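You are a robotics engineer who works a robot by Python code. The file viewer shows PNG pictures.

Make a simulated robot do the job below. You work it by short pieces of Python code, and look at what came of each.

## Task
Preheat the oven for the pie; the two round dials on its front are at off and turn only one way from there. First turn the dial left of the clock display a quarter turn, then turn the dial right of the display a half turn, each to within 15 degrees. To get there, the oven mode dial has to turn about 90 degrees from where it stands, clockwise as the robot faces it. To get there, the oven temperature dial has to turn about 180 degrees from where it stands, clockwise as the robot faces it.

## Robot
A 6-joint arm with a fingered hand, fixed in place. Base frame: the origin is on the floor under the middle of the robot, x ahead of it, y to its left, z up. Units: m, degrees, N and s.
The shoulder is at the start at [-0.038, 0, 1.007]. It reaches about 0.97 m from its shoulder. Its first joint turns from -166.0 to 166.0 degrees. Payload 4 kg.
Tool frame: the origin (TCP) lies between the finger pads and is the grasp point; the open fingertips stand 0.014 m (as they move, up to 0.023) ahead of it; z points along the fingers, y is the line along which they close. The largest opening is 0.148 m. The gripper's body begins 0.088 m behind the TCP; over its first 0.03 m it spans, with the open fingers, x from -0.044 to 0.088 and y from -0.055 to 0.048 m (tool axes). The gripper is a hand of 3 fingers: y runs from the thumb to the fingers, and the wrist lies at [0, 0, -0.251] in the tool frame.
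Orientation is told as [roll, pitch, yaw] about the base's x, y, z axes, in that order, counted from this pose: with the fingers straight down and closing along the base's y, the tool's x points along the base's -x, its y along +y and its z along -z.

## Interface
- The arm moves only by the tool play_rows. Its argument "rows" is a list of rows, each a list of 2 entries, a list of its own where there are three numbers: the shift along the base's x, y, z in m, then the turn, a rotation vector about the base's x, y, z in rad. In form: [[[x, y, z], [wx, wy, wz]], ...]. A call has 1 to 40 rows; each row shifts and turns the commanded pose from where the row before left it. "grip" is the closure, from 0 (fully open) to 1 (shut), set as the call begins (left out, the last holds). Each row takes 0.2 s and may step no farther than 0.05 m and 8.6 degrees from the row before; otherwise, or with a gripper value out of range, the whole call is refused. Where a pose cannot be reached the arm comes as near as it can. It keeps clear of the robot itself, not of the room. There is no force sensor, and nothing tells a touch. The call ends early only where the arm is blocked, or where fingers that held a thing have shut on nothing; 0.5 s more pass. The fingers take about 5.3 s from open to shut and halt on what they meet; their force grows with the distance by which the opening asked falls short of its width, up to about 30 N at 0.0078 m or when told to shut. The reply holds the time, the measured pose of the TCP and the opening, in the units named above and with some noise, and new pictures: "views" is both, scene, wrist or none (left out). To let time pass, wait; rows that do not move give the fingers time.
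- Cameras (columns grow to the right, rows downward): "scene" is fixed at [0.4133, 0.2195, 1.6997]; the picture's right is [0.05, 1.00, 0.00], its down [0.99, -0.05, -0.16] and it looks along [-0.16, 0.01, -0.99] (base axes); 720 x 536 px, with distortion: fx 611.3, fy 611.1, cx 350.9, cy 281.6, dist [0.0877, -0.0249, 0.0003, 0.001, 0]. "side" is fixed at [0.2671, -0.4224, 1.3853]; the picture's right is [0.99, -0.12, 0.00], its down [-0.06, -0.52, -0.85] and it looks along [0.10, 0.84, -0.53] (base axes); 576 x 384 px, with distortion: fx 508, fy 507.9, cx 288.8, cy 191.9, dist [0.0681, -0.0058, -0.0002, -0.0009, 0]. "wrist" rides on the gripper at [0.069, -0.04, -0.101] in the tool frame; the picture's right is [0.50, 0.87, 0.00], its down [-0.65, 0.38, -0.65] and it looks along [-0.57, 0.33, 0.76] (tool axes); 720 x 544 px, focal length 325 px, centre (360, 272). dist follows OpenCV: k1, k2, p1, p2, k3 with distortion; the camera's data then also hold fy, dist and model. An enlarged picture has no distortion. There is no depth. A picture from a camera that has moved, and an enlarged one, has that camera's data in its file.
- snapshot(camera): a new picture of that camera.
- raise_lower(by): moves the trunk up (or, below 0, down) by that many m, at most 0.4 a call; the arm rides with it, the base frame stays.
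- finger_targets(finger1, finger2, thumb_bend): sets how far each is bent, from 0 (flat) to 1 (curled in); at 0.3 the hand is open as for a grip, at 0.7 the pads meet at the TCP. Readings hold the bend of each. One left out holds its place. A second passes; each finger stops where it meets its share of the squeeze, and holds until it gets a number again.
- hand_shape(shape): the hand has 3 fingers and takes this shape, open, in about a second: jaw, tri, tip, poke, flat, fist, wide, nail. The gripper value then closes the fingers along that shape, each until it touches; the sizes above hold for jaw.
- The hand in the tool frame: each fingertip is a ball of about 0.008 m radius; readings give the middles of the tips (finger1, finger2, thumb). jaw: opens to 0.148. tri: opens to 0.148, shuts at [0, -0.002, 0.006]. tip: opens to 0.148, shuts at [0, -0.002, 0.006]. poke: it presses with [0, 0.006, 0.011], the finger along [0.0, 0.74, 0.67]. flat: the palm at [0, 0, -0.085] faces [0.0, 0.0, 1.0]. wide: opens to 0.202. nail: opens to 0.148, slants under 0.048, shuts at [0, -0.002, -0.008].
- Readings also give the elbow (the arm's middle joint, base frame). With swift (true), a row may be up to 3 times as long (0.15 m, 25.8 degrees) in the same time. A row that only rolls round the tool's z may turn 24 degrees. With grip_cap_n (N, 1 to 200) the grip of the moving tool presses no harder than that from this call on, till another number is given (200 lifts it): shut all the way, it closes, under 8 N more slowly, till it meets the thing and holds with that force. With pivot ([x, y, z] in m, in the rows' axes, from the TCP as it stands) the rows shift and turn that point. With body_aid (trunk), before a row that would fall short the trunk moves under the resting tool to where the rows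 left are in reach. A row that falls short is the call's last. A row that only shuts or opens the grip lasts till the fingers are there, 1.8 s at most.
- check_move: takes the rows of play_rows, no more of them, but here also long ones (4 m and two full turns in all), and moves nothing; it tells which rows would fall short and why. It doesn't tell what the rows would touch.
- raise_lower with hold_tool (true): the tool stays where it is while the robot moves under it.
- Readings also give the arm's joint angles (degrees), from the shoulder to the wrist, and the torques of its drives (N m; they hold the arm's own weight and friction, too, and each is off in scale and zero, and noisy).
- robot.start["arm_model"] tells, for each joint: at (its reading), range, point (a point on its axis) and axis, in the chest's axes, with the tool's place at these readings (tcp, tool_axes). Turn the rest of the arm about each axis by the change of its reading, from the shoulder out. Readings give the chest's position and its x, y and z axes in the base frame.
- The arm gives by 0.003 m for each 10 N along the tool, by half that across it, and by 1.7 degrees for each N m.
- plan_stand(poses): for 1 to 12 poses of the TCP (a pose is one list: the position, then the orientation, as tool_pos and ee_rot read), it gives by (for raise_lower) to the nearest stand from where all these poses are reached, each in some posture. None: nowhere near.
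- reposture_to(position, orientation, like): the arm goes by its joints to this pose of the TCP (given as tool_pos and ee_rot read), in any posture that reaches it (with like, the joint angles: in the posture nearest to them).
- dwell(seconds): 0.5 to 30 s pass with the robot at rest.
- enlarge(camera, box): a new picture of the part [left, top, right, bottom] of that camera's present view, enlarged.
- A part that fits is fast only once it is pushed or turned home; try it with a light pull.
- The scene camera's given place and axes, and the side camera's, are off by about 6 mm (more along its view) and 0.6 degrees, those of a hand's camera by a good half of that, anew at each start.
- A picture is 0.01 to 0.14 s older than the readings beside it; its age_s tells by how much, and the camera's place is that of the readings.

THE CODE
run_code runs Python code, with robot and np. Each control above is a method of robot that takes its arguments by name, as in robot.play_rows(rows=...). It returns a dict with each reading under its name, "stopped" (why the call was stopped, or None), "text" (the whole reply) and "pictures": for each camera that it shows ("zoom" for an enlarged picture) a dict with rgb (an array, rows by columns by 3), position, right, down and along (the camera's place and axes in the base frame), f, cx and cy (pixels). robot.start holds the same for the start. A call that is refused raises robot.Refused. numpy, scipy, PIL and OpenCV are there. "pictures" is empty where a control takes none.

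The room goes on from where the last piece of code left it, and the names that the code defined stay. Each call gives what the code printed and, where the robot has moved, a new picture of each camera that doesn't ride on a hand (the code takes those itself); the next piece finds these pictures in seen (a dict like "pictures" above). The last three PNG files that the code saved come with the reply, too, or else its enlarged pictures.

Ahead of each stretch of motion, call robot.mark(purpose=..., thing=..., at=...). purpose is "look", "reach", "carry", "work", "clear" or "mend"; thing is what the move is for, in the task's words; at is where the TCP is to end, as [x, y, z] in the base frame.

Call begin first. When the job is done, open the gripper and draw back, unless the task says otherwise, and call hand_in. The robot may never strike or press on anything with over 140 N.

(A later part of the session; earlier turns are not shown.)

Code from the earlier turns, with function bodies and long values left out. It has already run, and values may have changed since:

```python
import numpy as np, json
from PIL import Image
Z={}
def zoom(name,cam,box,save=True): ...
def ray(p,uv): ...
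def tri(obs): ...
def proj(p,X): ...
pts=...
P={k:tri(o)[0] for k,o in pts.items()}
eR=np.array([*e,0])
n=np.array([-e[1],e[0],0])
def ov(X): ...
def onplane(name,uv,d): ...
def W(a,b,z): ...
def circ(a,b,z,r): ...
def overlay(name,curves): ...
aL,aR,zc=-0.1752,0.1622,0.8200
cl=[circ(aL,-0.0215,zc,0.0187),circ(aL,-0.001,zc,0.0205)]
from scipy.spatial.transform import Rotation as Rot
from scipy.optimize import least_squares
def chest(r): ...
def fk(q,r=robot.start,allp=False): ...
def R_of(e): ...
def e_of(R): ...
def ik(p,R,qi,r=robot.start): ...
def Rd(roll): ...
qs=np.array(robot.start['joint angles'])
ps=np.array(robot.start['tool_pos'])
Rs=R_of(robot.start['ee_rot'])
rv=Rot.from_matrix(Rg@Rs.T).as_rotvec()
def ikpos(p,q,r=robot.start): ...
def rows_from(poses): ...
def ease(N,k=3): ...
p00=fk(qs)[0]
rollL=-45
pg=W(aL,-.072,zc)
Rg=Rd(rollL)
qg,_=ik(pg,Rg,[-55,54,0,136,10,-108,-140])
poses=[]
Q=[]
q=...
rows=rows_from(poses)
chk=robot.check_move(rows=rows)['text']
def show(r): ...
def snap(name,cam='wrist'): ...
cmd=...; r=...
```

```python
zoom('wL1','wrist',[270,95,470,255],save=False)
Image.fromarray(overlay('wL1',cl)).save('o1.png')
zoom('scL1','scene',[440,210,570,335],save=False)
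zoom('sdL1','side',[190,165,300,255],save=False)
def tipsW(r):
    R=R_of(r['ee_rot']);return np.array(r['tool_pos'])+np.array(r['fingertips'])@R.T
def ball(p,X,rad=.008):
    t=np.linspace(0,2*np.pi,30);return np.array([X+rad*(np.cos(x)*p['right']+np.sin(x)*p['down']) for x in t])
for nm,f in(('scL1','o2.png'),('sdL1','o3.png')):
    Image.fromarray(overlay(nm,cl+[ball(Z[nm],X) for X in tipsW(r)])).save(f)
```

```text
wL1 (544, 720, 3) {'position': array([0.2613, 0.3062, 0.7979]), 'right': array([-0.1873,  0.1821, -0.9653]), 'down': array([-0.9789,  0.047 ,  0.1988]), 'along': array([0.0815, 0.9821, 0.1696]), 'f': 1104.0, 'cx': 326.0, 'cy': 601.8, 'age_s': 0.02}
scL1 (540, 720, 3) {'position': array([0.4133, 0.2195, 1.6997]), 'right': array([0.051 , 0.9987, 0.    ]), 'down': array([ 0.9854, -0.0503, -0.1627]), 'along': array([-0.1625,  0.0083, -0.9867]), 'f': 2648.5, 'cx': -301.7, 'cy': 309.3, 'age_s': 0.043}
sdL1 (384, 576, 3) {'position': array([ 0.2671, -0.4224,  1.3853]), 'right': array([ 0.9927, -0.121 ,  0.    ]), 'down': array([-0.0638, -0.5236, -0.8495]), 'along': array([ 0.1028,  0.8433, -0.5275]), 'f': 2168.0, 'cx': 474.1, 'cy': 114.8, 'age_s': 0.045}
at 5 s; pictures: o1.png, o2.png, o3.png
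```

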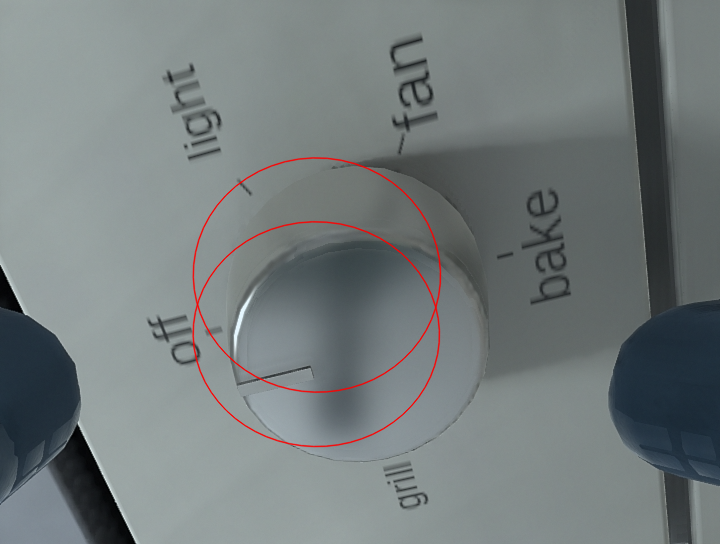

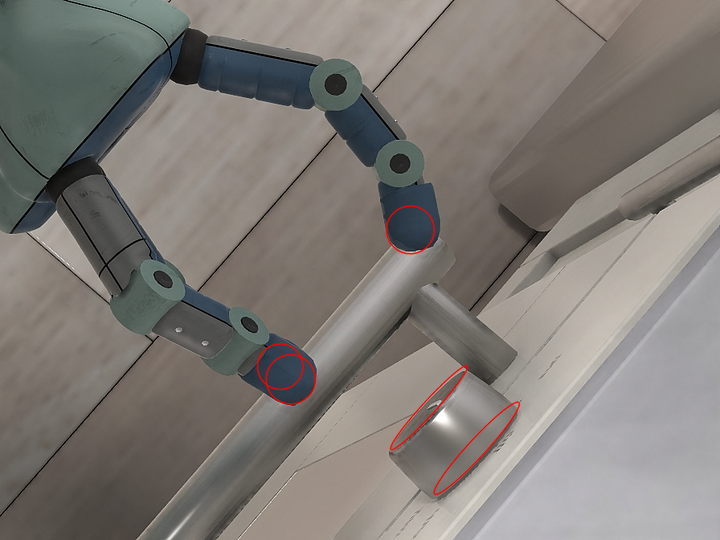

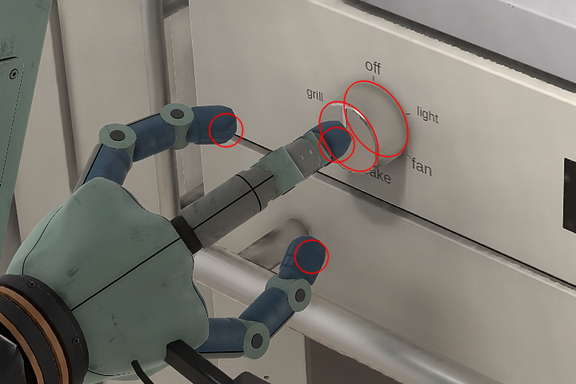

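```python
zoom('wT1','wrist',[220,165,520,375],save=False)
Image.fromarray(overlay('wT1',[ball(Z['wT1'],X) for X in tipsW(r)])).save('o1.png')
zoom('scT1','scene',[462,235,552,330],save=False)
zoom('sdT1','side',[210,178,280,240],save=False)
for nm,f in(('scT1','o2.png'),('sdT1','o3.png')):
    im=overlay(nm,[ball(Z[nm],X) for X in tipsW(r)])
    Image.fromarray(im).resize((im.shape[1]*2,im.shape[0]*2),Image.LANCZOS).save(f)
for nm in('wT1','scT1','sdT1'): print(nm,proj(Z[nm],tipsW(r)))
```

```text
wT1 (544, 720, 3) {'position': array([0.2613, 0.3062, 0.7979]), 'right': array([-0.1873,  0.1821, -0.9653]), 'down': array([-0.9789,  0.047 ,  0.1988]), 'along': array([0.0815, 0.9821, 0.1696]), 'f': 779.3, 'cx': 336.0, 'cy': 276.8, 'age_s': 0.02}
scT1 (540, 720, 3) {'position': array([0.4133, 0.2195, 1.6997]), 'right': array([0.051 , 0.9987, 0.    ]), 'down': array([ 0.9854, -0.0503, -0.1627]), 'along': array([-0.1625,  0.0083, -0.9867]), 'f': 3485.7, 'cx': -523.1, 'cy': 264.7, 'age_s': 0.043}
sdT1 (384, 576, 3) {'position': array([ 0.2671, -0.4224,  1.3853]), 'right': array([ 0.9927, -0.121 ,  0.    ]), 'down': array([-0.0638, -0.5236, -0.8495]), 'along': array([ 0.1028,  0.8433, -0.5275]), 'f': 3149.7, 'cx': 558.9, 'cy': 85.8, 'age_s': 0.045}
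wT1 [[569.4763  94.3005]
 [330.9545 372.6661]
 [ 95.3091  95.4535]]
scT1 [[242.2646 339.5675]
 [413.3624 159.5562]
 [256.0051 356.2972]]
sdT1 [[322.1714 291.2293]
 [197.8727 107.557 ]
 [358.9806 128.7241]]
at 5 s; pictures: o1.png, o2.png, o3.png
```

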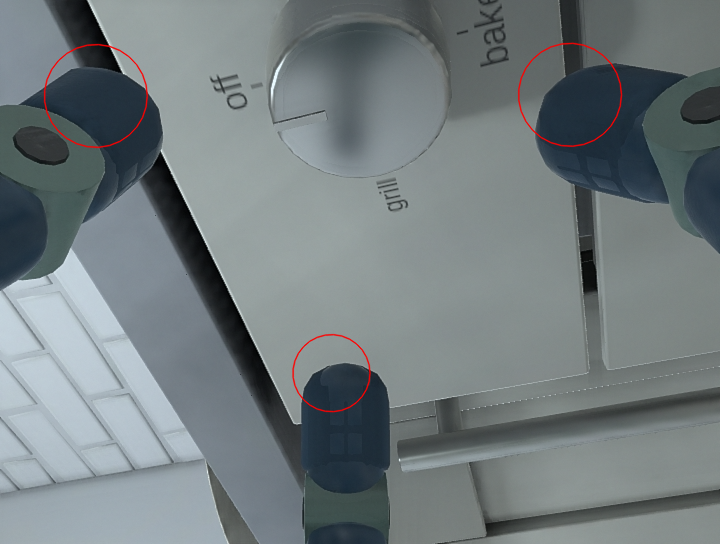

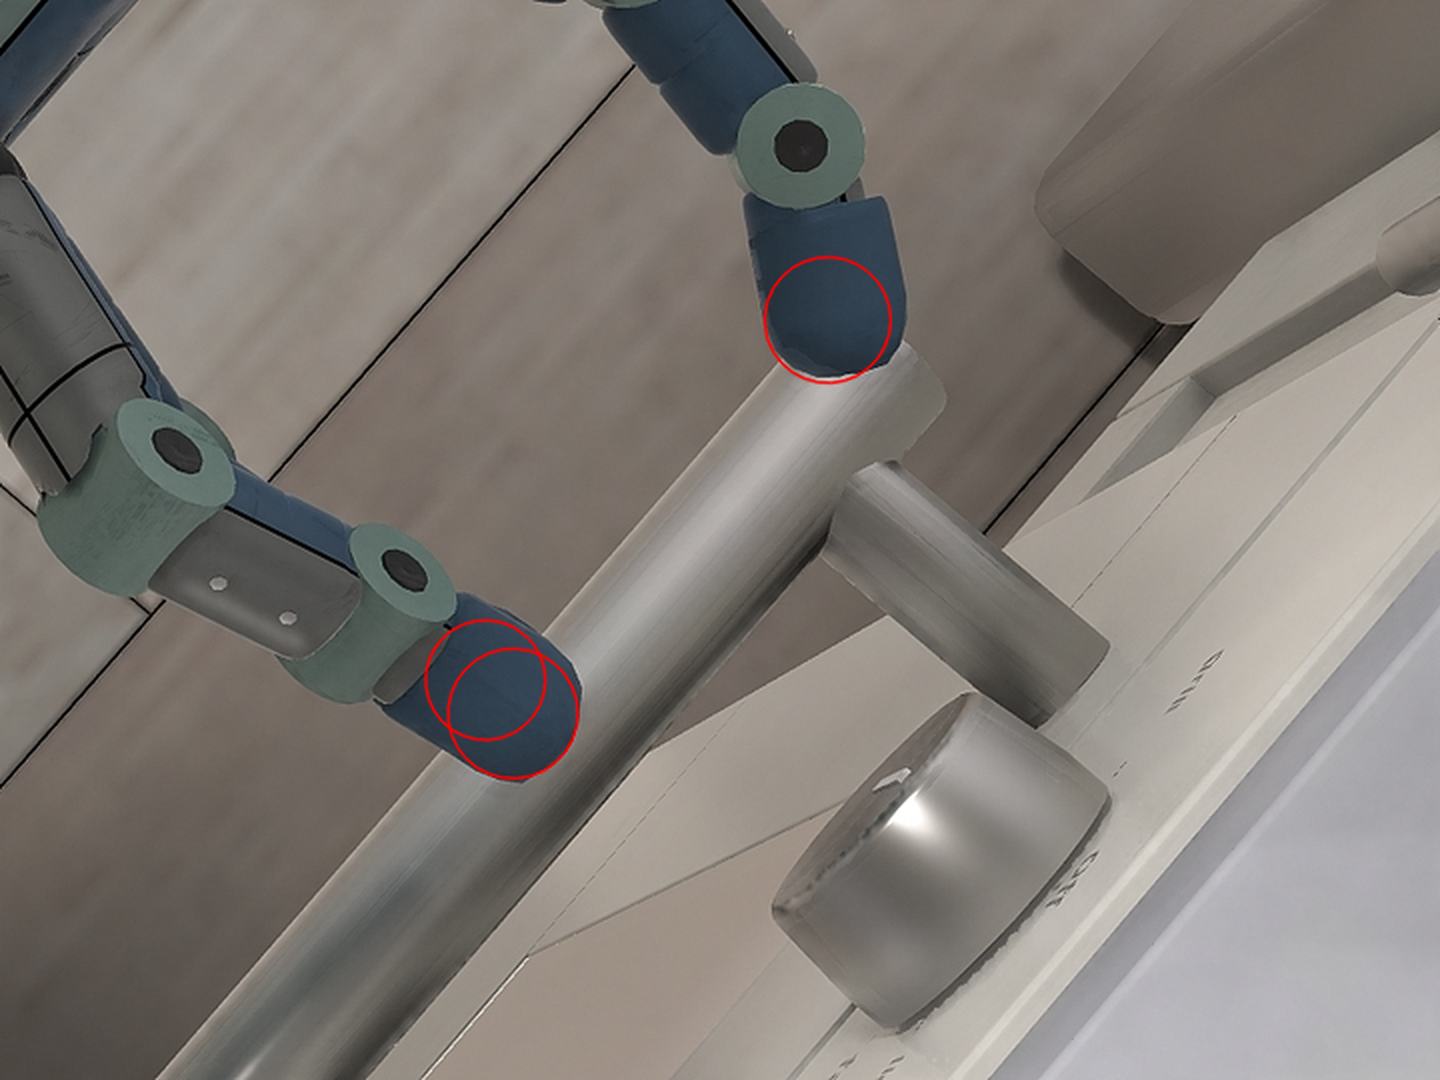

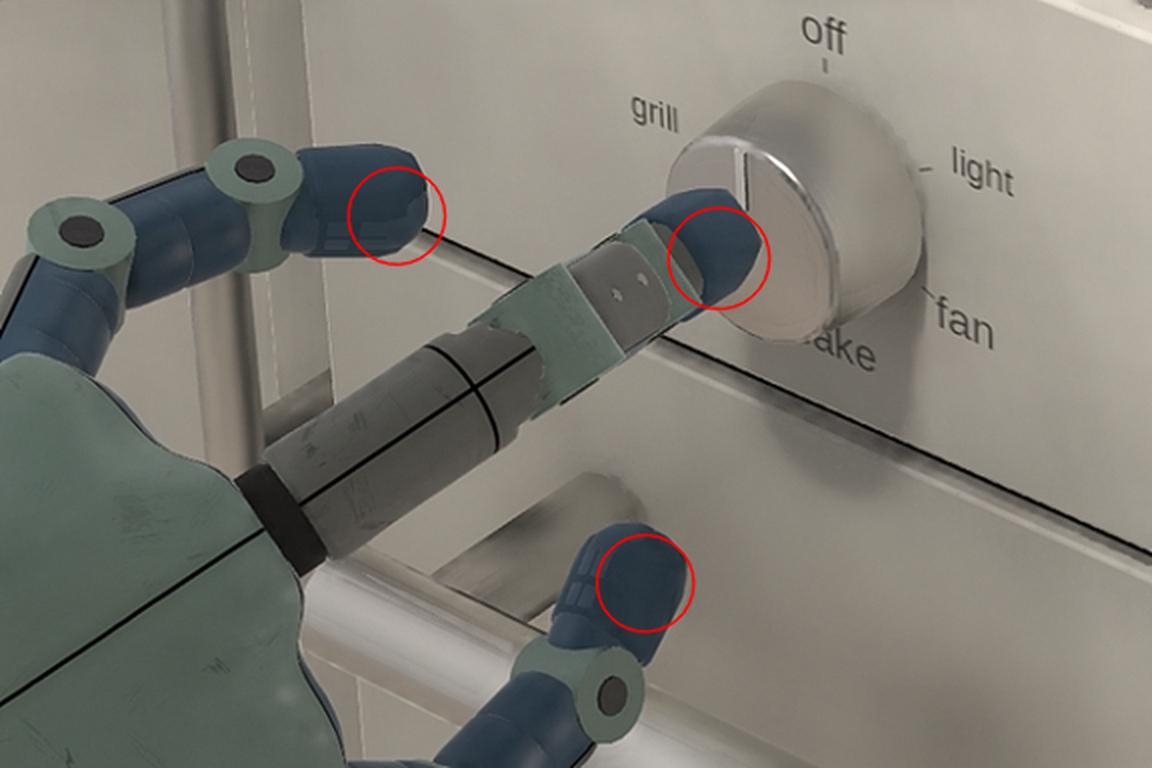

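```python
r1=r
camof=lambda nm:'scene' if nm.startswith('sc') else 'side' if nm.startswith(('side','sd')) else 'wrist'
ci={'scene':0,'side':1,'wrist':2}
def corr(nm,x):
    p=dict(Z[nm]);d=x[6*ci[camof(nm)]:][:6]
    A=np.stack([p['right'],p['down'],p['along']],1)
    p['position']=p['position']+A@d[:3];A=A@Rot.from_rotvec(d[3:]).as_matrix()
    p['right'],p['down'],p['along']=A.T;return p
obs={k:list(v) for k,v in pts.items()}
obs['Lmark'].append(('wL1',(276,382)));obs['off'].append(('wL1',(175,340)));obs['grill'].append(('wL1',(406,487)));obs['light'].append(('wL1',(195,112)));obs['fan'].append(('wL1',(410,83)))
T=tipsW(r1)
known=[('wT1',T[0],(590,126)),('wT1',T[1],(345,402)),('wT1',T[2],(108,126)),('scT1',T[1],(415.5,156)),('scT1',T[2],(257,356.5)),('sdT1',T[0],(317.5,286)),('sdT1',T[1],(189,100)),('sdT1',T[2],(354,121.5))]
T0=tipsW(robot.start); print(proj(Z['sideR'],T0),proj(Z['w0'],T0))
known+=[('sideR',T0[0],(150,203)),('w0',T0[1],(364,370))]
keys=list(obs)
def res(x):
    out=[]
    for i,sg in enumerate((1,1,.6)): out+=list(x[6*i:6*i+3]/(np.array([.004,.004,.008])*sg))+list(x[6*i+3:6*i+6]/(np.radians(.5)*sg))
    def add(nm,X,uv,s):
        p=corr(nm,x);dep=(X-p['position'])@p['along'];out.extend((proj(p,X)[0]-uv)/p['f']*dep/s)
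    for j,k in enumerate(keys):
        for nm,uv in obs[k]: add(nm,x[18+3*j:21+3*j],uv,.0006)
    for nm,X,uv in known: add(nm,X,uv,.001)
    return np.array(out)
sol=least_squares(res,np.r_[np.zeros(18),np.concatenate([P[k] for k in keys])],x_scale=.01);xc=sol.x
print(xc[:18].reshape(3,6));print(sol.fun[18:].round(1))
P2={k:xc[18+3*j:21+3*j] for j,k in enumerate(keys)}
for k in keys: print(k,ov(P2[k]),ov(P2[k])-ov(P[k]))
```

```text
[[169.3494 217.4598]
 [872.715  163.6808]
 [810.6508 658.8047]] [[577.7605 148.7444]
 [356.933  365.6697]
 [137.5372 150.2132]]
[[-0.0005  0.0005 -0.0032  0.0003 -0.0011  0.0007]
 [ 0.0033  0.0003 -0.0039 -0.0023 -0.0009  0.0065]
 [-0.0027 -0.0047  0.     -0.0015 -0.0004  0.0045]]
[-0.3 -0.1  0.  -0.   0.  -0.3 -0.1 -0.5 -0.3  0.1  0.3 -0.1 -0.4  0.2
  0.3 -0.8 -0.2 -1.1  0.  -0.  -0.3  0.6  0.1  0.6  0.2 -0.  -0.1 -0.1
  0.   0.1 -0.   0.4 -0.  -0.   0.2  0.4  0.   0.  -0.   0.2  0.2 -0.1
 -0.2  0.   0.  -0.1 -0.2  0.2 -0.1  0.1  0.  -0.1 -0.1  0.2 -0.   0.1
  0.1 -0.1 -0.6 -0.6 -0.1 -1.6  0.6 -0.1  0.2  0.7  0.6 -0.4 -0.  -0.6
  1.1  0.6 -0.5  0.1  0.9 -0.5 -1.   1.9]
Lmark [-0.1743 -0.022   0.8287] [ 0.0008  0.0005 -0.0024]
off [-0.1742  0.0004  0.8472] [ 0.0012  0.0006 -0.002 ]
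grill [-0.2138  0.0006  0.816 ] [ 0.0003  0.0007 -0.0027]
light [-0.1403  0.0006  0.8316] [ 0.0013  0.0007 -0.0027]
fan [-0.1447  0.0009  0.7998] [ 0.001   0.0006 -0.0029]
Rmark [ 0.1645 -0.0227  0.8273] [ 0.0022 -0.0002 -0.0042]
0 [0.164  0.0001 0.8455] [ 0.0022  0.0001 -0.0043]
120 [0.1944 0.0001 0.8294] [ 0.0024  0.0002 -0.0046]
210 [ 0.1966 -0.0001  0.8032] [ 0.0024  0.0001 -0.0048]
480 [0.1302 0.     0.8092] [ 0.0014 -0.0003 -0.0044]
at 5 s; pictures: none, as the robot has not moved
```

```python
def overlayc(name,curves):
    Z['_t']=corr(name,xc);return overlay('_t',curves)
aL,zL=-0.1741,0.8168
aR,zR=0.1643,0.8157
cl=[circ(aL,-0.021,zL,0.0189),circ(aL,-0.0005,zL,0.0205)];cr=[circ(aR,-0.0215,zR,0.0189),circ(aR,-0.001,zR,0.0205)]
Image.fromarray(np.hstack([overlayc('sideL',cl),overlayc('sideR',cr)])).save('o1.png')
Image.fromarray(np.hstack([overlayc('scL',cl),overlayc('scR',cr)])).save('o2.png')
Image.fromarray(np.hstack([overlayc('wL1',cl),overlayc('wR',cr)])).save('o3.png')
print(ov(cmd[0]))
```

```text
[-0.1752 -0.072   0.82  ]
at 5 s; pictures: o1.png, o2.png, o3.png
```

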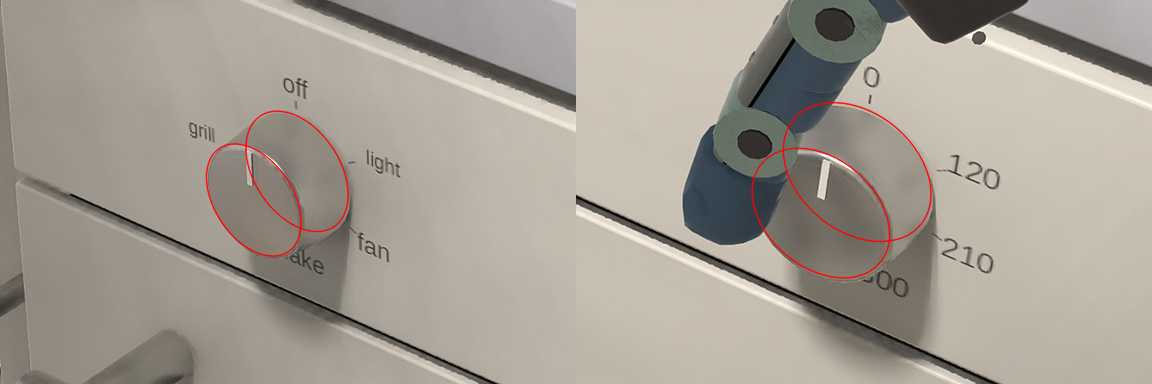

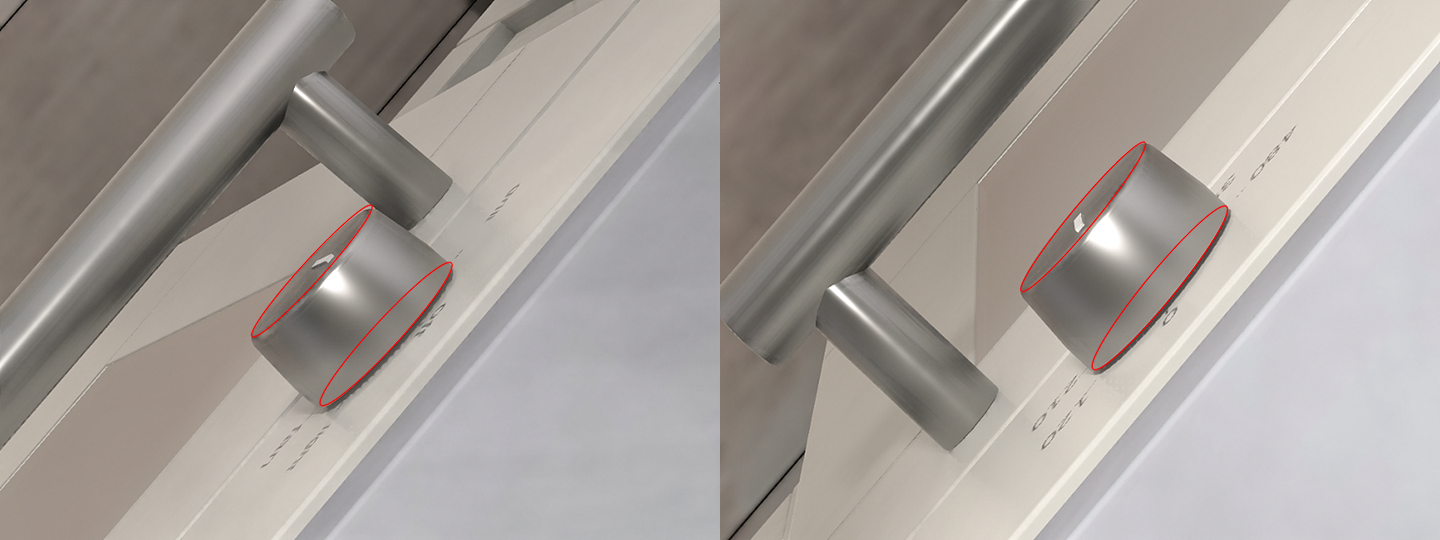

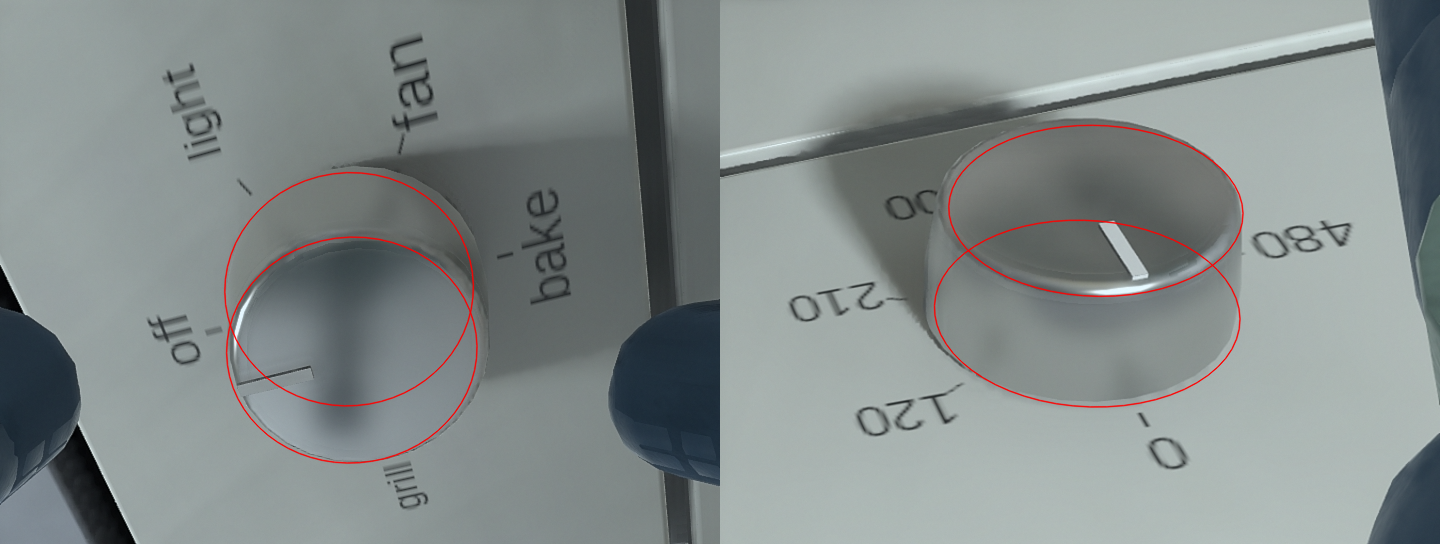

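```python
aL,zL=-0.1737,0.8160
aR,zR=0.1648,0.8153
def line(p1,R1,N,k=2):
    p0,Ra=cmd;rv=Rot.from_matrix(R1@Ra.T).as_rotvec()
    return [(p0+(p1-p0)*s,Rot.from_rotvec(rv*s).as_matrix()@Ra) for s in ease(N,k)]
def play(poses,**kw):
    global cmd,r
    r=robot.play_rows(rows=rows_from(poses),**kw);cmd=poses[-1];show(r);print('stopped',r['stopped']);return r
bG=-0.0198
robot.mark(purpose='reach',thing='oven mode dial (left of the clock display)',at=list(map(float,W(aL,bG,zL))))
play(line(W(aL,bG,zL),Rd(rollL),5))
if r['stopped'] is None and np.linalg.norm(np.array(r['tool_pos'])-cmd[0])<.003:
    play([cmd,cmd],grip=1.0,grip_cap_n=20)
snap('w2')
zoom('scL2','scene',[462,250,562,345])
```

```text
clock: 6.3
tool_pos: [0.3165, 0.4688, 0.8144]
ee_rot: [-89.8, -45.2, 135.2]
grip_width: 0.0685
shape: jaw
bend: [0.52, 0.52, 0.51]
fingertips: [[0.0372, 0.0216, 0.0065], [-0.0361, 0.0209, 0.0056], [0.0001, -0.0421, 0.0065]]
joint angles: [-53.9, 53.7, 0.0, 126.7, 8.1, -98.0, -142.9]
joint torques: [-0.8, -19.33, 0.02, -1.1, -0.18, -1.04, -0.11]
elbow: [0.188, 0.2619, 1.1597]
joints allow a turn about the tool's z of: [310.0, -30.0]
trunk travel left (down, up): [-0.156, 0.16]
chest position: [-0.0674, 0.0, 1.0135]
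chest axes: [[0.981, 0.0, -0.1938], [0.0, 1.0, 0.0], [0.1938, 0.0, 0.981]]
oven coords [-0.1732 -0.02    0.8144] z axis [ 0.0002  1.     -0.0025] roll -44.799787900225816
stopped None
clock: 8.2
tool_pos: [0.316, 0.469, 0.8146]
ee_rot: [-89.7, -45.2, 135.2]
grip_width: 0.0362
shape: jaw
bend: [0.63, 0.61, 0.6]
fingertips: [[0.0192, 0.0115, 0.0051], [-0.0223, 0.0127, 0.0048], [0.0005, -0.0263, 0.006]]
joint angles: [-54.0, 53.6, 0.0, 126.8, 8.1, -98.0, -142.8]
joint torques: [-0.76, -18.3, 0.24, -1.69, -0.04, -1.52, -0.22]
elbow: [0.188, 0.2619, 1.1597]
joints allow a turn about the tool's z of: [310.0, -30.0]
trunk travel left (down, up): [-0.156, 0.16]
chest position: [-0.0674, 0.0001, 1.0135]
chest axes: [[0.981, 0.0, -0.1938], [0.0, 1.0, -0.0001], [0.1938, 0.0001, 0.981]]
oven coords [-0.1737 -0.0202  0.8146] z axis [-0.001   1.     -0.0037] roll -44.79966071526301
stopped None
scL2 (540, 720, 3) {'position': array([0.4133, 0.2195, 1.6997]), 'right': array([0.051 , 0.9987, 0.    ]), 'down': array([ 0.9854, -0.0503, -0.1627]), 'along': array([-0.1625,  0.0083, -0.9867]), 'f': 3485.7, 'cx': -550.8, 'cy': 179.6, 'age_s': 0.051}
at 8 s; pictures: scene, side, w2.png, scL2.png
```

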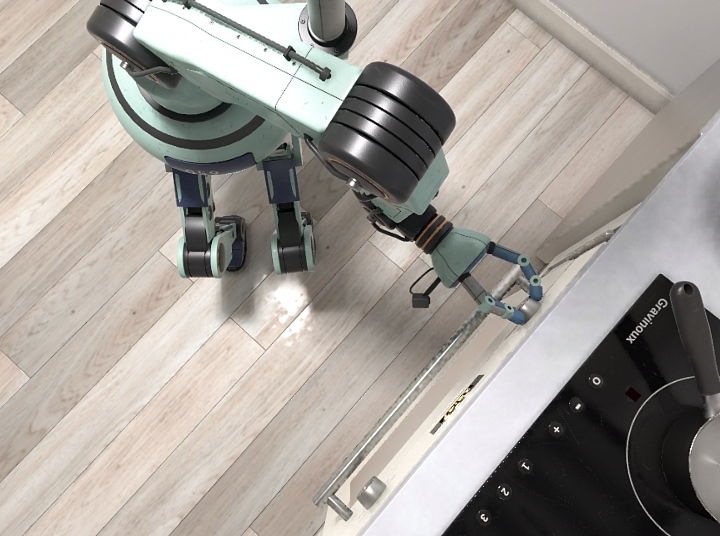

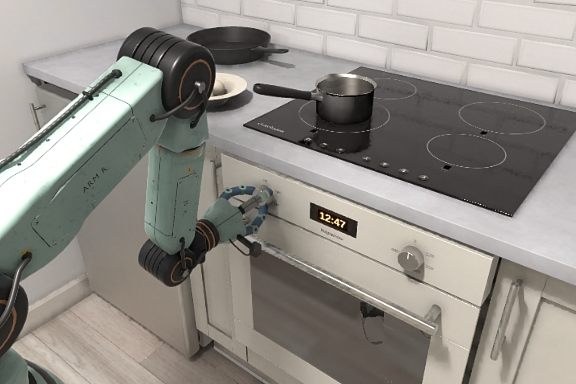

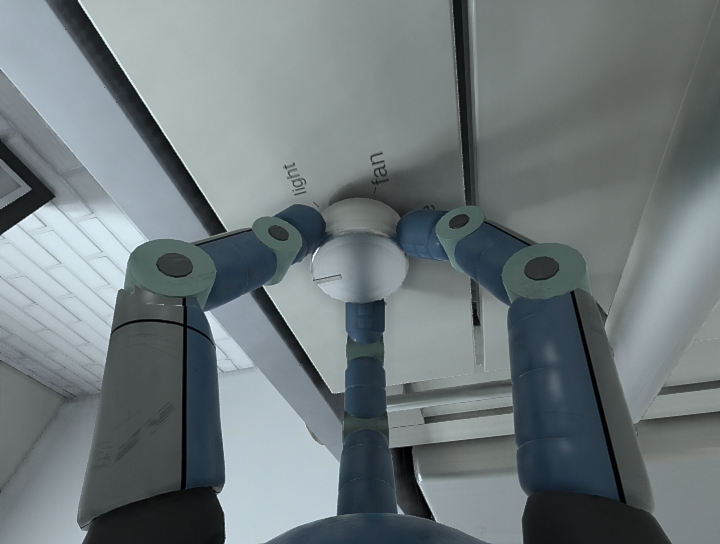

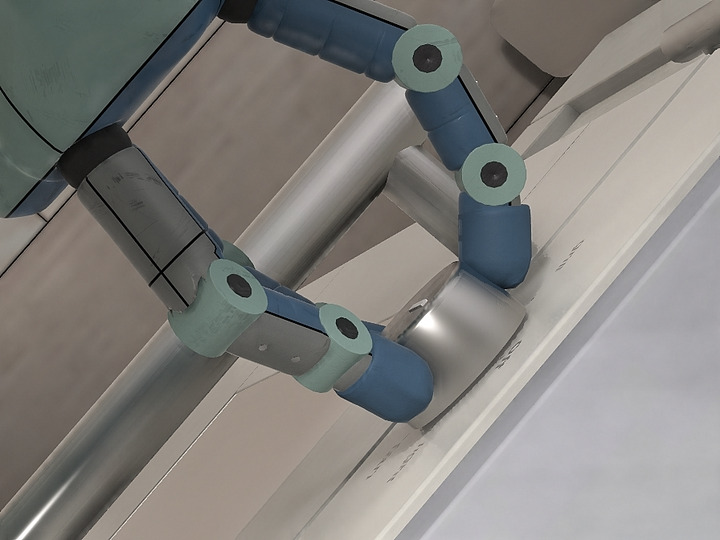

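```python
def centre_tool(r):
    t=np.array(r['fingertips'])[:,:2];A=2*(t[1:]-t[0]);b=(t[1:]**2).sum(1)-(t[0]**2).sum();c=np.linalg.solve(A,b);return np.r_[c,0],np.linalg.norm(t[0]-c)
ct,rad=centre_tool(r);print(ct,rad,ov(np.array(r['tool_pos'])+R_of(r['ee_rot'])@ct))
def turn(deg,N,ct):
    p0,Ra=cmd;c=p0+Ra@ct;out=[]
    for s in ease(N,2):
        R=Rot.from_rotvec(n*np.radians(deg*s)).as_matrix()@Ra;out.append((c-R@ct,R))
    return out
zoom('wL2','wrist',[280,175,440,315],save=False)
ps_=turn(91,12,ct)
robot.mark(purpose='work',thing='oven mode dial (left of the clock display)',at=list(map(float,ps_[-1][0])))
play(ps_)
print(centre_tool(r))
zoom('wL3','wrist',[280,175,440,315],save=False)
Image.fromarray(np.hstack([Z['wL2']['rgb'],Z['wL3']['rgb']])).save('o1.png')
zoom('sdL3','side',[232,168,296,224])
```

```text
[-0.0019 -0.0016  0.    ] 0.02485571543371234 [-0.174  -0.0202  0.8171]
wL2 (544, 720, 3) {'position': array([0.2991, 0.3438, 0.7925]), 'right': array([-0.1889,  0.1817, -0.9651]), 'down': array([-0.9787,  0.0468,  0.2003]), 'along': array([0.0816, 0.9822, 0.1689]), 'f': 1261.7, 'cx': 360.0, 'cy': 376.9, 'age_s': 0.028}
clock: 10.9
tool_pos: [0.3139, 0.4724, 0.8156]
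ee_rot: [90.2, -43.8, -44.6]
grip_width: 0.0368
shape: jaw
bend: [0.63, 0.61, 0.59]
fingertips: [[0.0193, 0.0098, 0.0054], [-0.0209, 0.0128, 0.0056], [0.0003, -0.0269, 0.005]]
joint angles: [-54.5, 53.4, 0.0, 126.8, 8.5, -98.1, -51.8]
joint torques: [0.03, -21.15, 0.14, -1.49, 0.1, -2.2, -0.15]
elbow: [0.1831, 0.263, 1.1587]
joints allow a turn about the tool's z of: [220.0, -120.0]
trunk travel left (down, up): [-0.156, 0.16]
chest position: [-0.0673, 0.0004, 1.0135]
chest axes: [[0.981, -0.0001, -0.1939], [0.0, 1.0, -0.0004], [0.1939, 0.0004, 0.981]]
oven coords [-0.1776 -0.0193  0.8156] z axis [-0.0032  1.      0.0025] roll 46.199992527577784
stopped None
(array([-0.0018, -0.0025,  0.    ]), np.float64(0.02446505415106506))
wL3 (544, 720, 3) {'position': array([0.2273, 0.4156, 0.7394]), 'right': array([-0.6838,  0.6744,  0.2789]), 'down': array([-0.3097, -0.6141,  0.7259]), 'along': array([0.6608, 0.4101, 0.6287]), 'f': 1261.7, 'cx': 360.0, 'cy': 376.9, 'age_s': 0.047}
sdL3 (384, 576, 3) {'position': array([ 0.2671, -0.4224,  1.3853]), 'right': array([ 0.9927, -0.121 ,  0.    ]), 'down': array([-0.0638, -0.5236, -0.8495]), 'along': array([ 0.1028,  0.8433, -0.5275]), 'f': 3483.1, 'cx': 457.7, 'cy': 163.6, 'age_s': 0.039}
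at 11 s; pictures: scene, side, o1.png, sdL3.png
```

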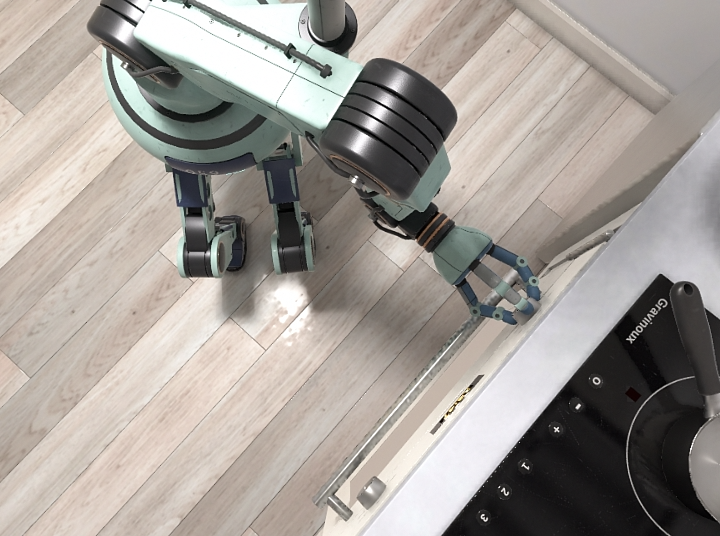

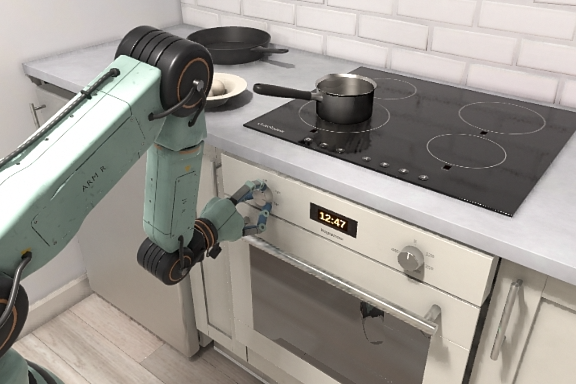

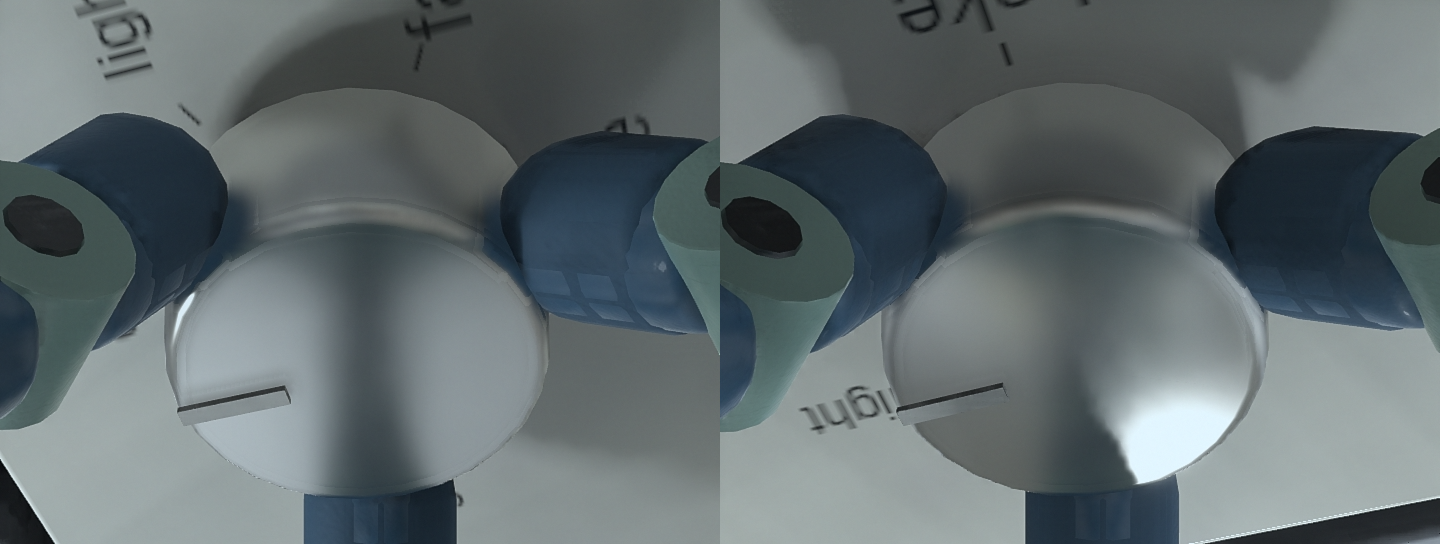

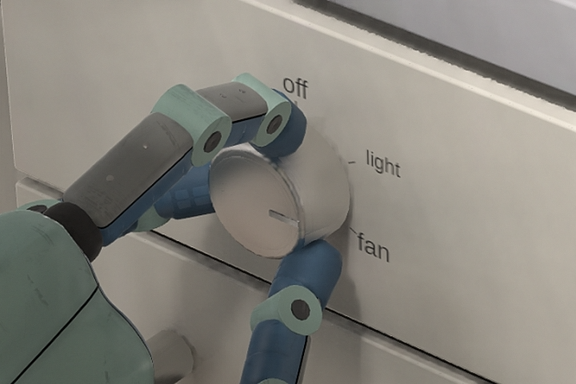

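```python
robot.mark(purpose='clear',thing='oven mode dial (left of the clock display)',at=list(map(float,cmd[0])))
play([cmd,cmd],grip=0.54)
zoom('wL4','wrist',[280,175,440,315])
zoom('sdL4','side',[232,168,296,224])
```

```text
clock: 12.1
tool_pos: [0.3124, 0.4714, 0.8178]
ee_rot: [90.1, -43.9, -44.7]
grip_width: 0.0683
shape: jaw
bend: [0.52, 0.52, 0.51]
fingertips: [[0.037, 0.0204, 0.0059], [-0.0352, 0.0213, 0.0056], [-0.0002, -0.0413, 0.0061]]
joint angles: [-54.5, 53.3, 0.0, 127.0, 8.5, -98.1, -52.0]
joint torques: [-0.9, -18.29, 0.58, -1.81, -0.06, -1.12, -0.03]
elbow: [0.1834, 0.2633, 1.164]
joints allow a turn about the tool's z of: [220.0, -120.0]
trunk travel left (down, up): [-0.156, 0.16]
chest position: [-0.0674, 0.0, 1.0135]
chest axes: [[0.981, 0.0, -0.1938], [0.0, 1.0, 0.0], [0.1938, 0.0, 0.981]]
oven coords [-0.178  -0.021   0.8178] z axis [-0.0003  1.      0.0013] roll 46.09995979718659
stopped None
wL4 (544, 720, 3) {'position': array([0.2266, 0.4147, 0.7411]), 'right': array([-0.6858,  0.6739,  0.2746]), 'down': array([-0.3116, -0.613 ,  0.7261]), 'along': array([0.6577, 0.4124, 0.6304]), 'f': 1261.7, 'cx': 360.0, 'cy': 376.9, 'age_s': 0.044}
sdL4 (384, 576, 3) {'position': array([ 0.2671, -0.4224,  1.3853]), 'right': array([ 0.9927, -0.121 ,  0.    ]), 'down': array([-0.0638, -0.5236, -0.8495]), 'along': array([ 0.1028,  0.8433, -0.5275]), 'f': 3483.1, 'cx': 457.7, 'cy': 163.6, 'age_s': 0.036}
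at 12 s; pictures: scene, side, wL4.png, sdL4.png
```

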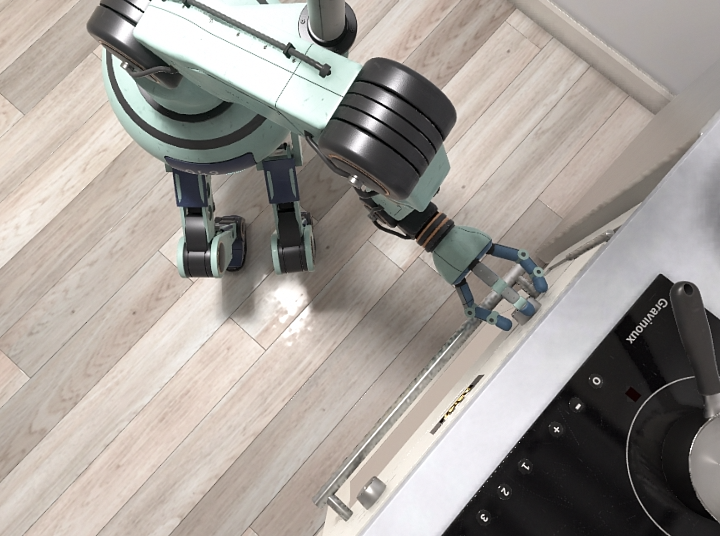

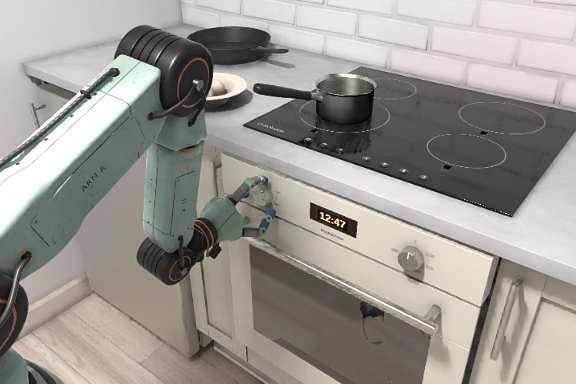

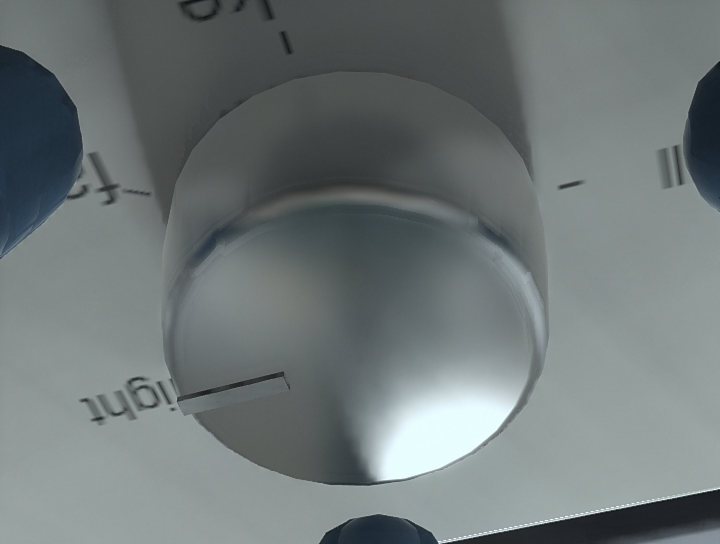

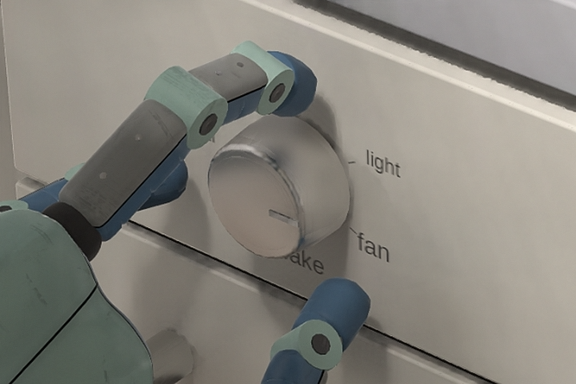

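```python
def angle(nm,inner,outer):
    Z['_t']=corr(nm,xc);a=ov(onplane('_t',inner,-.0228));b=ov(onplane('_t',outer,-.0228));return np.degrees(np.arctan2(b[0]-a[0],b[2]-a[2]))
angL0=angle('wL2',(286,391),(178,413));angL=angle('wL4',(284,377),(178,402))
print('left before',angL0,'after',angL,angle('sdL4',(269,211),(292,220)))
a0,b0,z0=ov(cmd[0]);zRc=0.8172;aRc=0.1645;rollR=46
way=[(a0,b0),(a0+.001,-.030),(a0+.002,-.046),(a0+.008,-.062),(a0+.028,-.072),(a0+.062,-.075),(a0+.104,-.075),(a0+.149,-.075),(aRc-.149,-.075),(aRc-.104,-.075),(aRc-.062,-.075),(aRc-.028,-.073),(aRc-.008,-.067),(aRc-.001,-.057),(aRc,-.045),(aRc,-.033),(aRc,-.024),(aRc,bG)]
poses=[(W(a,b,z0+(zRc-z0)*min(1,i/12)),Rd(rollR)) for i,(a,b) in enumerate(way)];poses[0]=cmd
q=np.array(r['joint angles'])
Q=[]
for p,R in poses: q,_=ik(p,R,q);Q.append(q)
print(np.array(Q).min(0),np.array(Q).max(0))
chk=robot.check_move(rows=rows_from(poses+[(poses[-1][0],Rd(rollR+20*i)) for i in range(1,11)]))['text'];print(chk)
if abs(angL-90)<6 and chk.startswith('every row'):
    robot.mark(purpose='reach',thing='oven temperature dial (right of the clock display)',at=list(map(float,poses[-1][0])))
    play(poses)
    snap('w5');zoom('scR5','scene',[305,440,425,535])
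```

```text
left before 0.5967954120724288 after 89.21296666642036 88.17223619910385
[ -54.7194   48.4722    0.      112.643   -41.8735 -107.5425  -53.9477] [ -3.5196  53.7155   0.     136.8779   8.9666 -84.1858 -41.0008]
every row is in reach
fingertips at the last pose, as now bent (base frame): [[0.59, 0.206, 0.812], [0.543, 0.252, 0.783], [0.548, 0.248, 0.855]]
clock: 15.8
tool_pos: [0.5554, 0.2318, 0.816]
ee_rot: [90.2, -44.0, -44.7]
grip_width: 0.0681
shape: jaw
bend: [0.52, 0.52, 0.51]
fingertips: [[0.037, 0.0204, 0.0059], [-0.0367, 0.0213, 0.0053], [-0.0002, -0.0413, 0.0061]]
joint angles: [-6.8, 49.9, 0.0, 112.8, -39.0, -84.4, -41.1]
joint torques: [0.96, -21.31, 0.2, -2.89, 0.16, -1.07, 0.0]
elbow: [0.3053, 0.0378, 1.1569]
joints allow a turn about the tool's z of: [210.0, -130.0]
trunk travel left (down, up): [-0.156, 0.16]
chest position: [-0.0674, 0.0, 1.0135]
chest axes: [[0.981, 0.0, -0.1938], [0.0, 1.0, 0.0], [0.1938, 0.0, 0.981]]
oven coords [ 0.1633 -0.0207  0.816 ] z axis [-0.0015  1.      0.0025] roll 45.999899328682964
stopped None
scR5 (540, 720, 3) {'position': array([0.4133, 0.2195, 1.6997]), 'right': array([0.051 , 0.9987, 0.    ]), 'down': array([ 0.9854, -0.0503, -0.1627]), 'along': array([-0.1625,  0.0083, -0.9867]), 'f': 3566.9, 'cx': 278.6, 'cy': -918.0, 'age_s': 0.024}
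at 16 s; pictures: scene, side, w5.png, scR5.png
```

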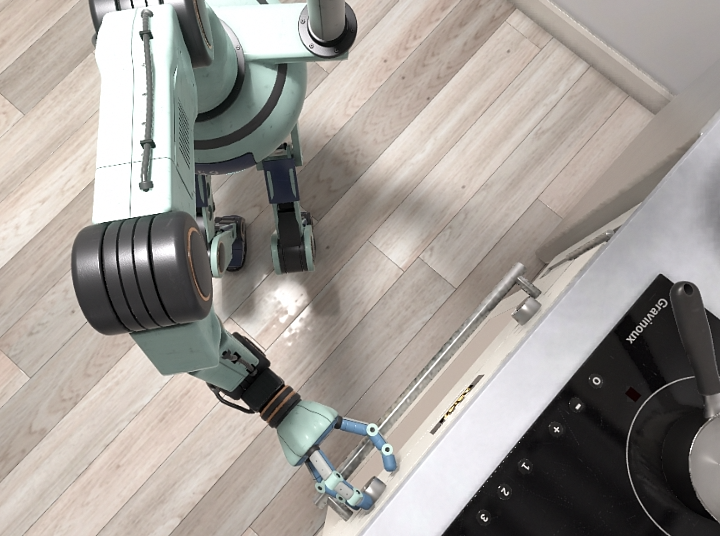

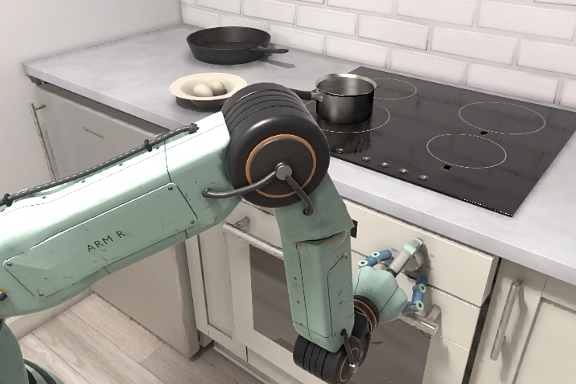

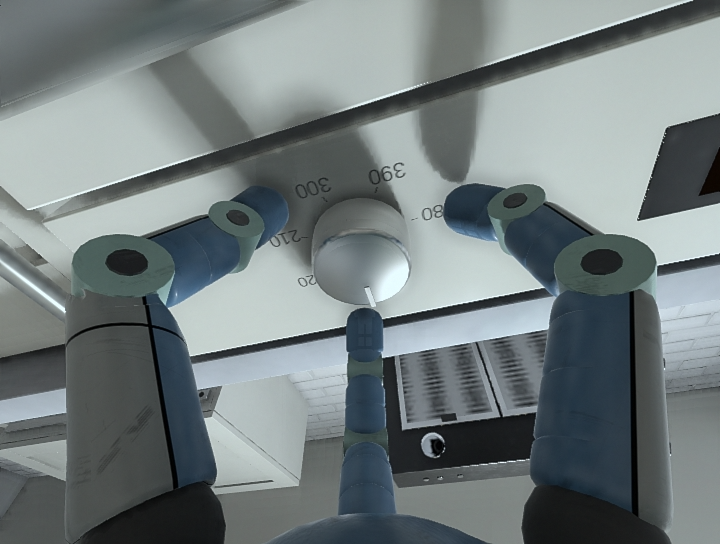

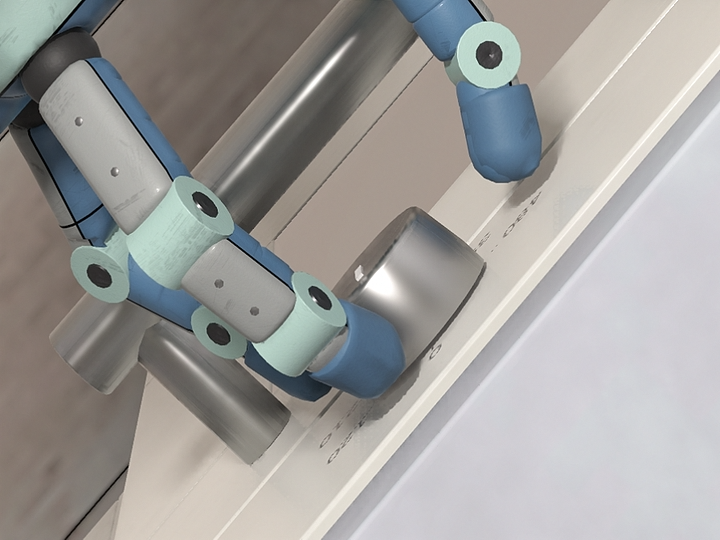

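```python
play([cmd,cmd],grip=1.0,grip_cap_n=20)
ct,rad=centre_tool(r);print(ct,rad,ov(np.array(r['tool_pos'])+R_of(r['ee_rot'])@ct))
zoom('wR6','wrist',[280,175,440,315])
zoom('scR6','scene',[305,440,425,535])
```

```text
clock: 17.8
tool_pos: [0.5551, 0.2323, 0.8162]
ee_rot: [90.2, -44.0, -44.7]
grip_width: 0.0355
shape: jaw
bend: [0.62, 0.61, 0.6]
fingertips: [[0.0202, 0.0107, 0.0052], [-0.0216, 0.0133, 0.0058], [0.0007, -0.0278, 0.0058]]
joint angles: [-6.8, 49.8, 0.0, 112.9, -39.0, -84.4, -41.1]
joint torques: [1.73, -21.41, 0.77, -3.39, 0.41, -1.09, -0.03]
elbow: [0.3054, 0.036, 1.1582]
joints allow a turn about the tool's z of: [210.0, -130.0]
trunk travel left (down, up): [-0.156, 0.16]
chest position: [-0.0674, 0.0001, 1.0135]
chest axes: [[0.981, 0.0, -0.1938], [0.0, 1.0, -0.0001], [0.1938, 0.0001, 0.981]]
oven coords [ 0.1627 -0.0206  0.8162] z axis [-0.0015  1.      0.0025] roll 45.999899328682964
stopped None
[-0.0016 -0.0024  0.    ] 0.025456552745199222 [ 0.1656 -0.0206  0.8155]
wR6 (544, 720, 3) {'position': array([0.4688, 0.1756, 0.7392]), 'right': array([-0.6856,  0.6736,  0.2763]), 'down': array([-0.31  , -0.6135,  0.7264]), 'along': array([0.6587, 0.4124, 0.6293]), 'f': 1261.7, 'cx': 360.0, 'cy': 376.9, 'age_s': 0.029}
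scR6 (540, 720, 3) {'position': array([0.4133, 0.2195, 1.6997]), 'right': array([0.051 , 0.9987, 0.    ]), 'down': array([ 0.9854, -0.0503, -0.1627]), 'along': array([-0.1625,  0.0083, -0.9867]), 'f': 3566.9, 'cx': 278.6, 'cy': -918.0, 'age_s': 0.052}
at 18 s; pictures: scene, side, wR6.png, scR6.png
```

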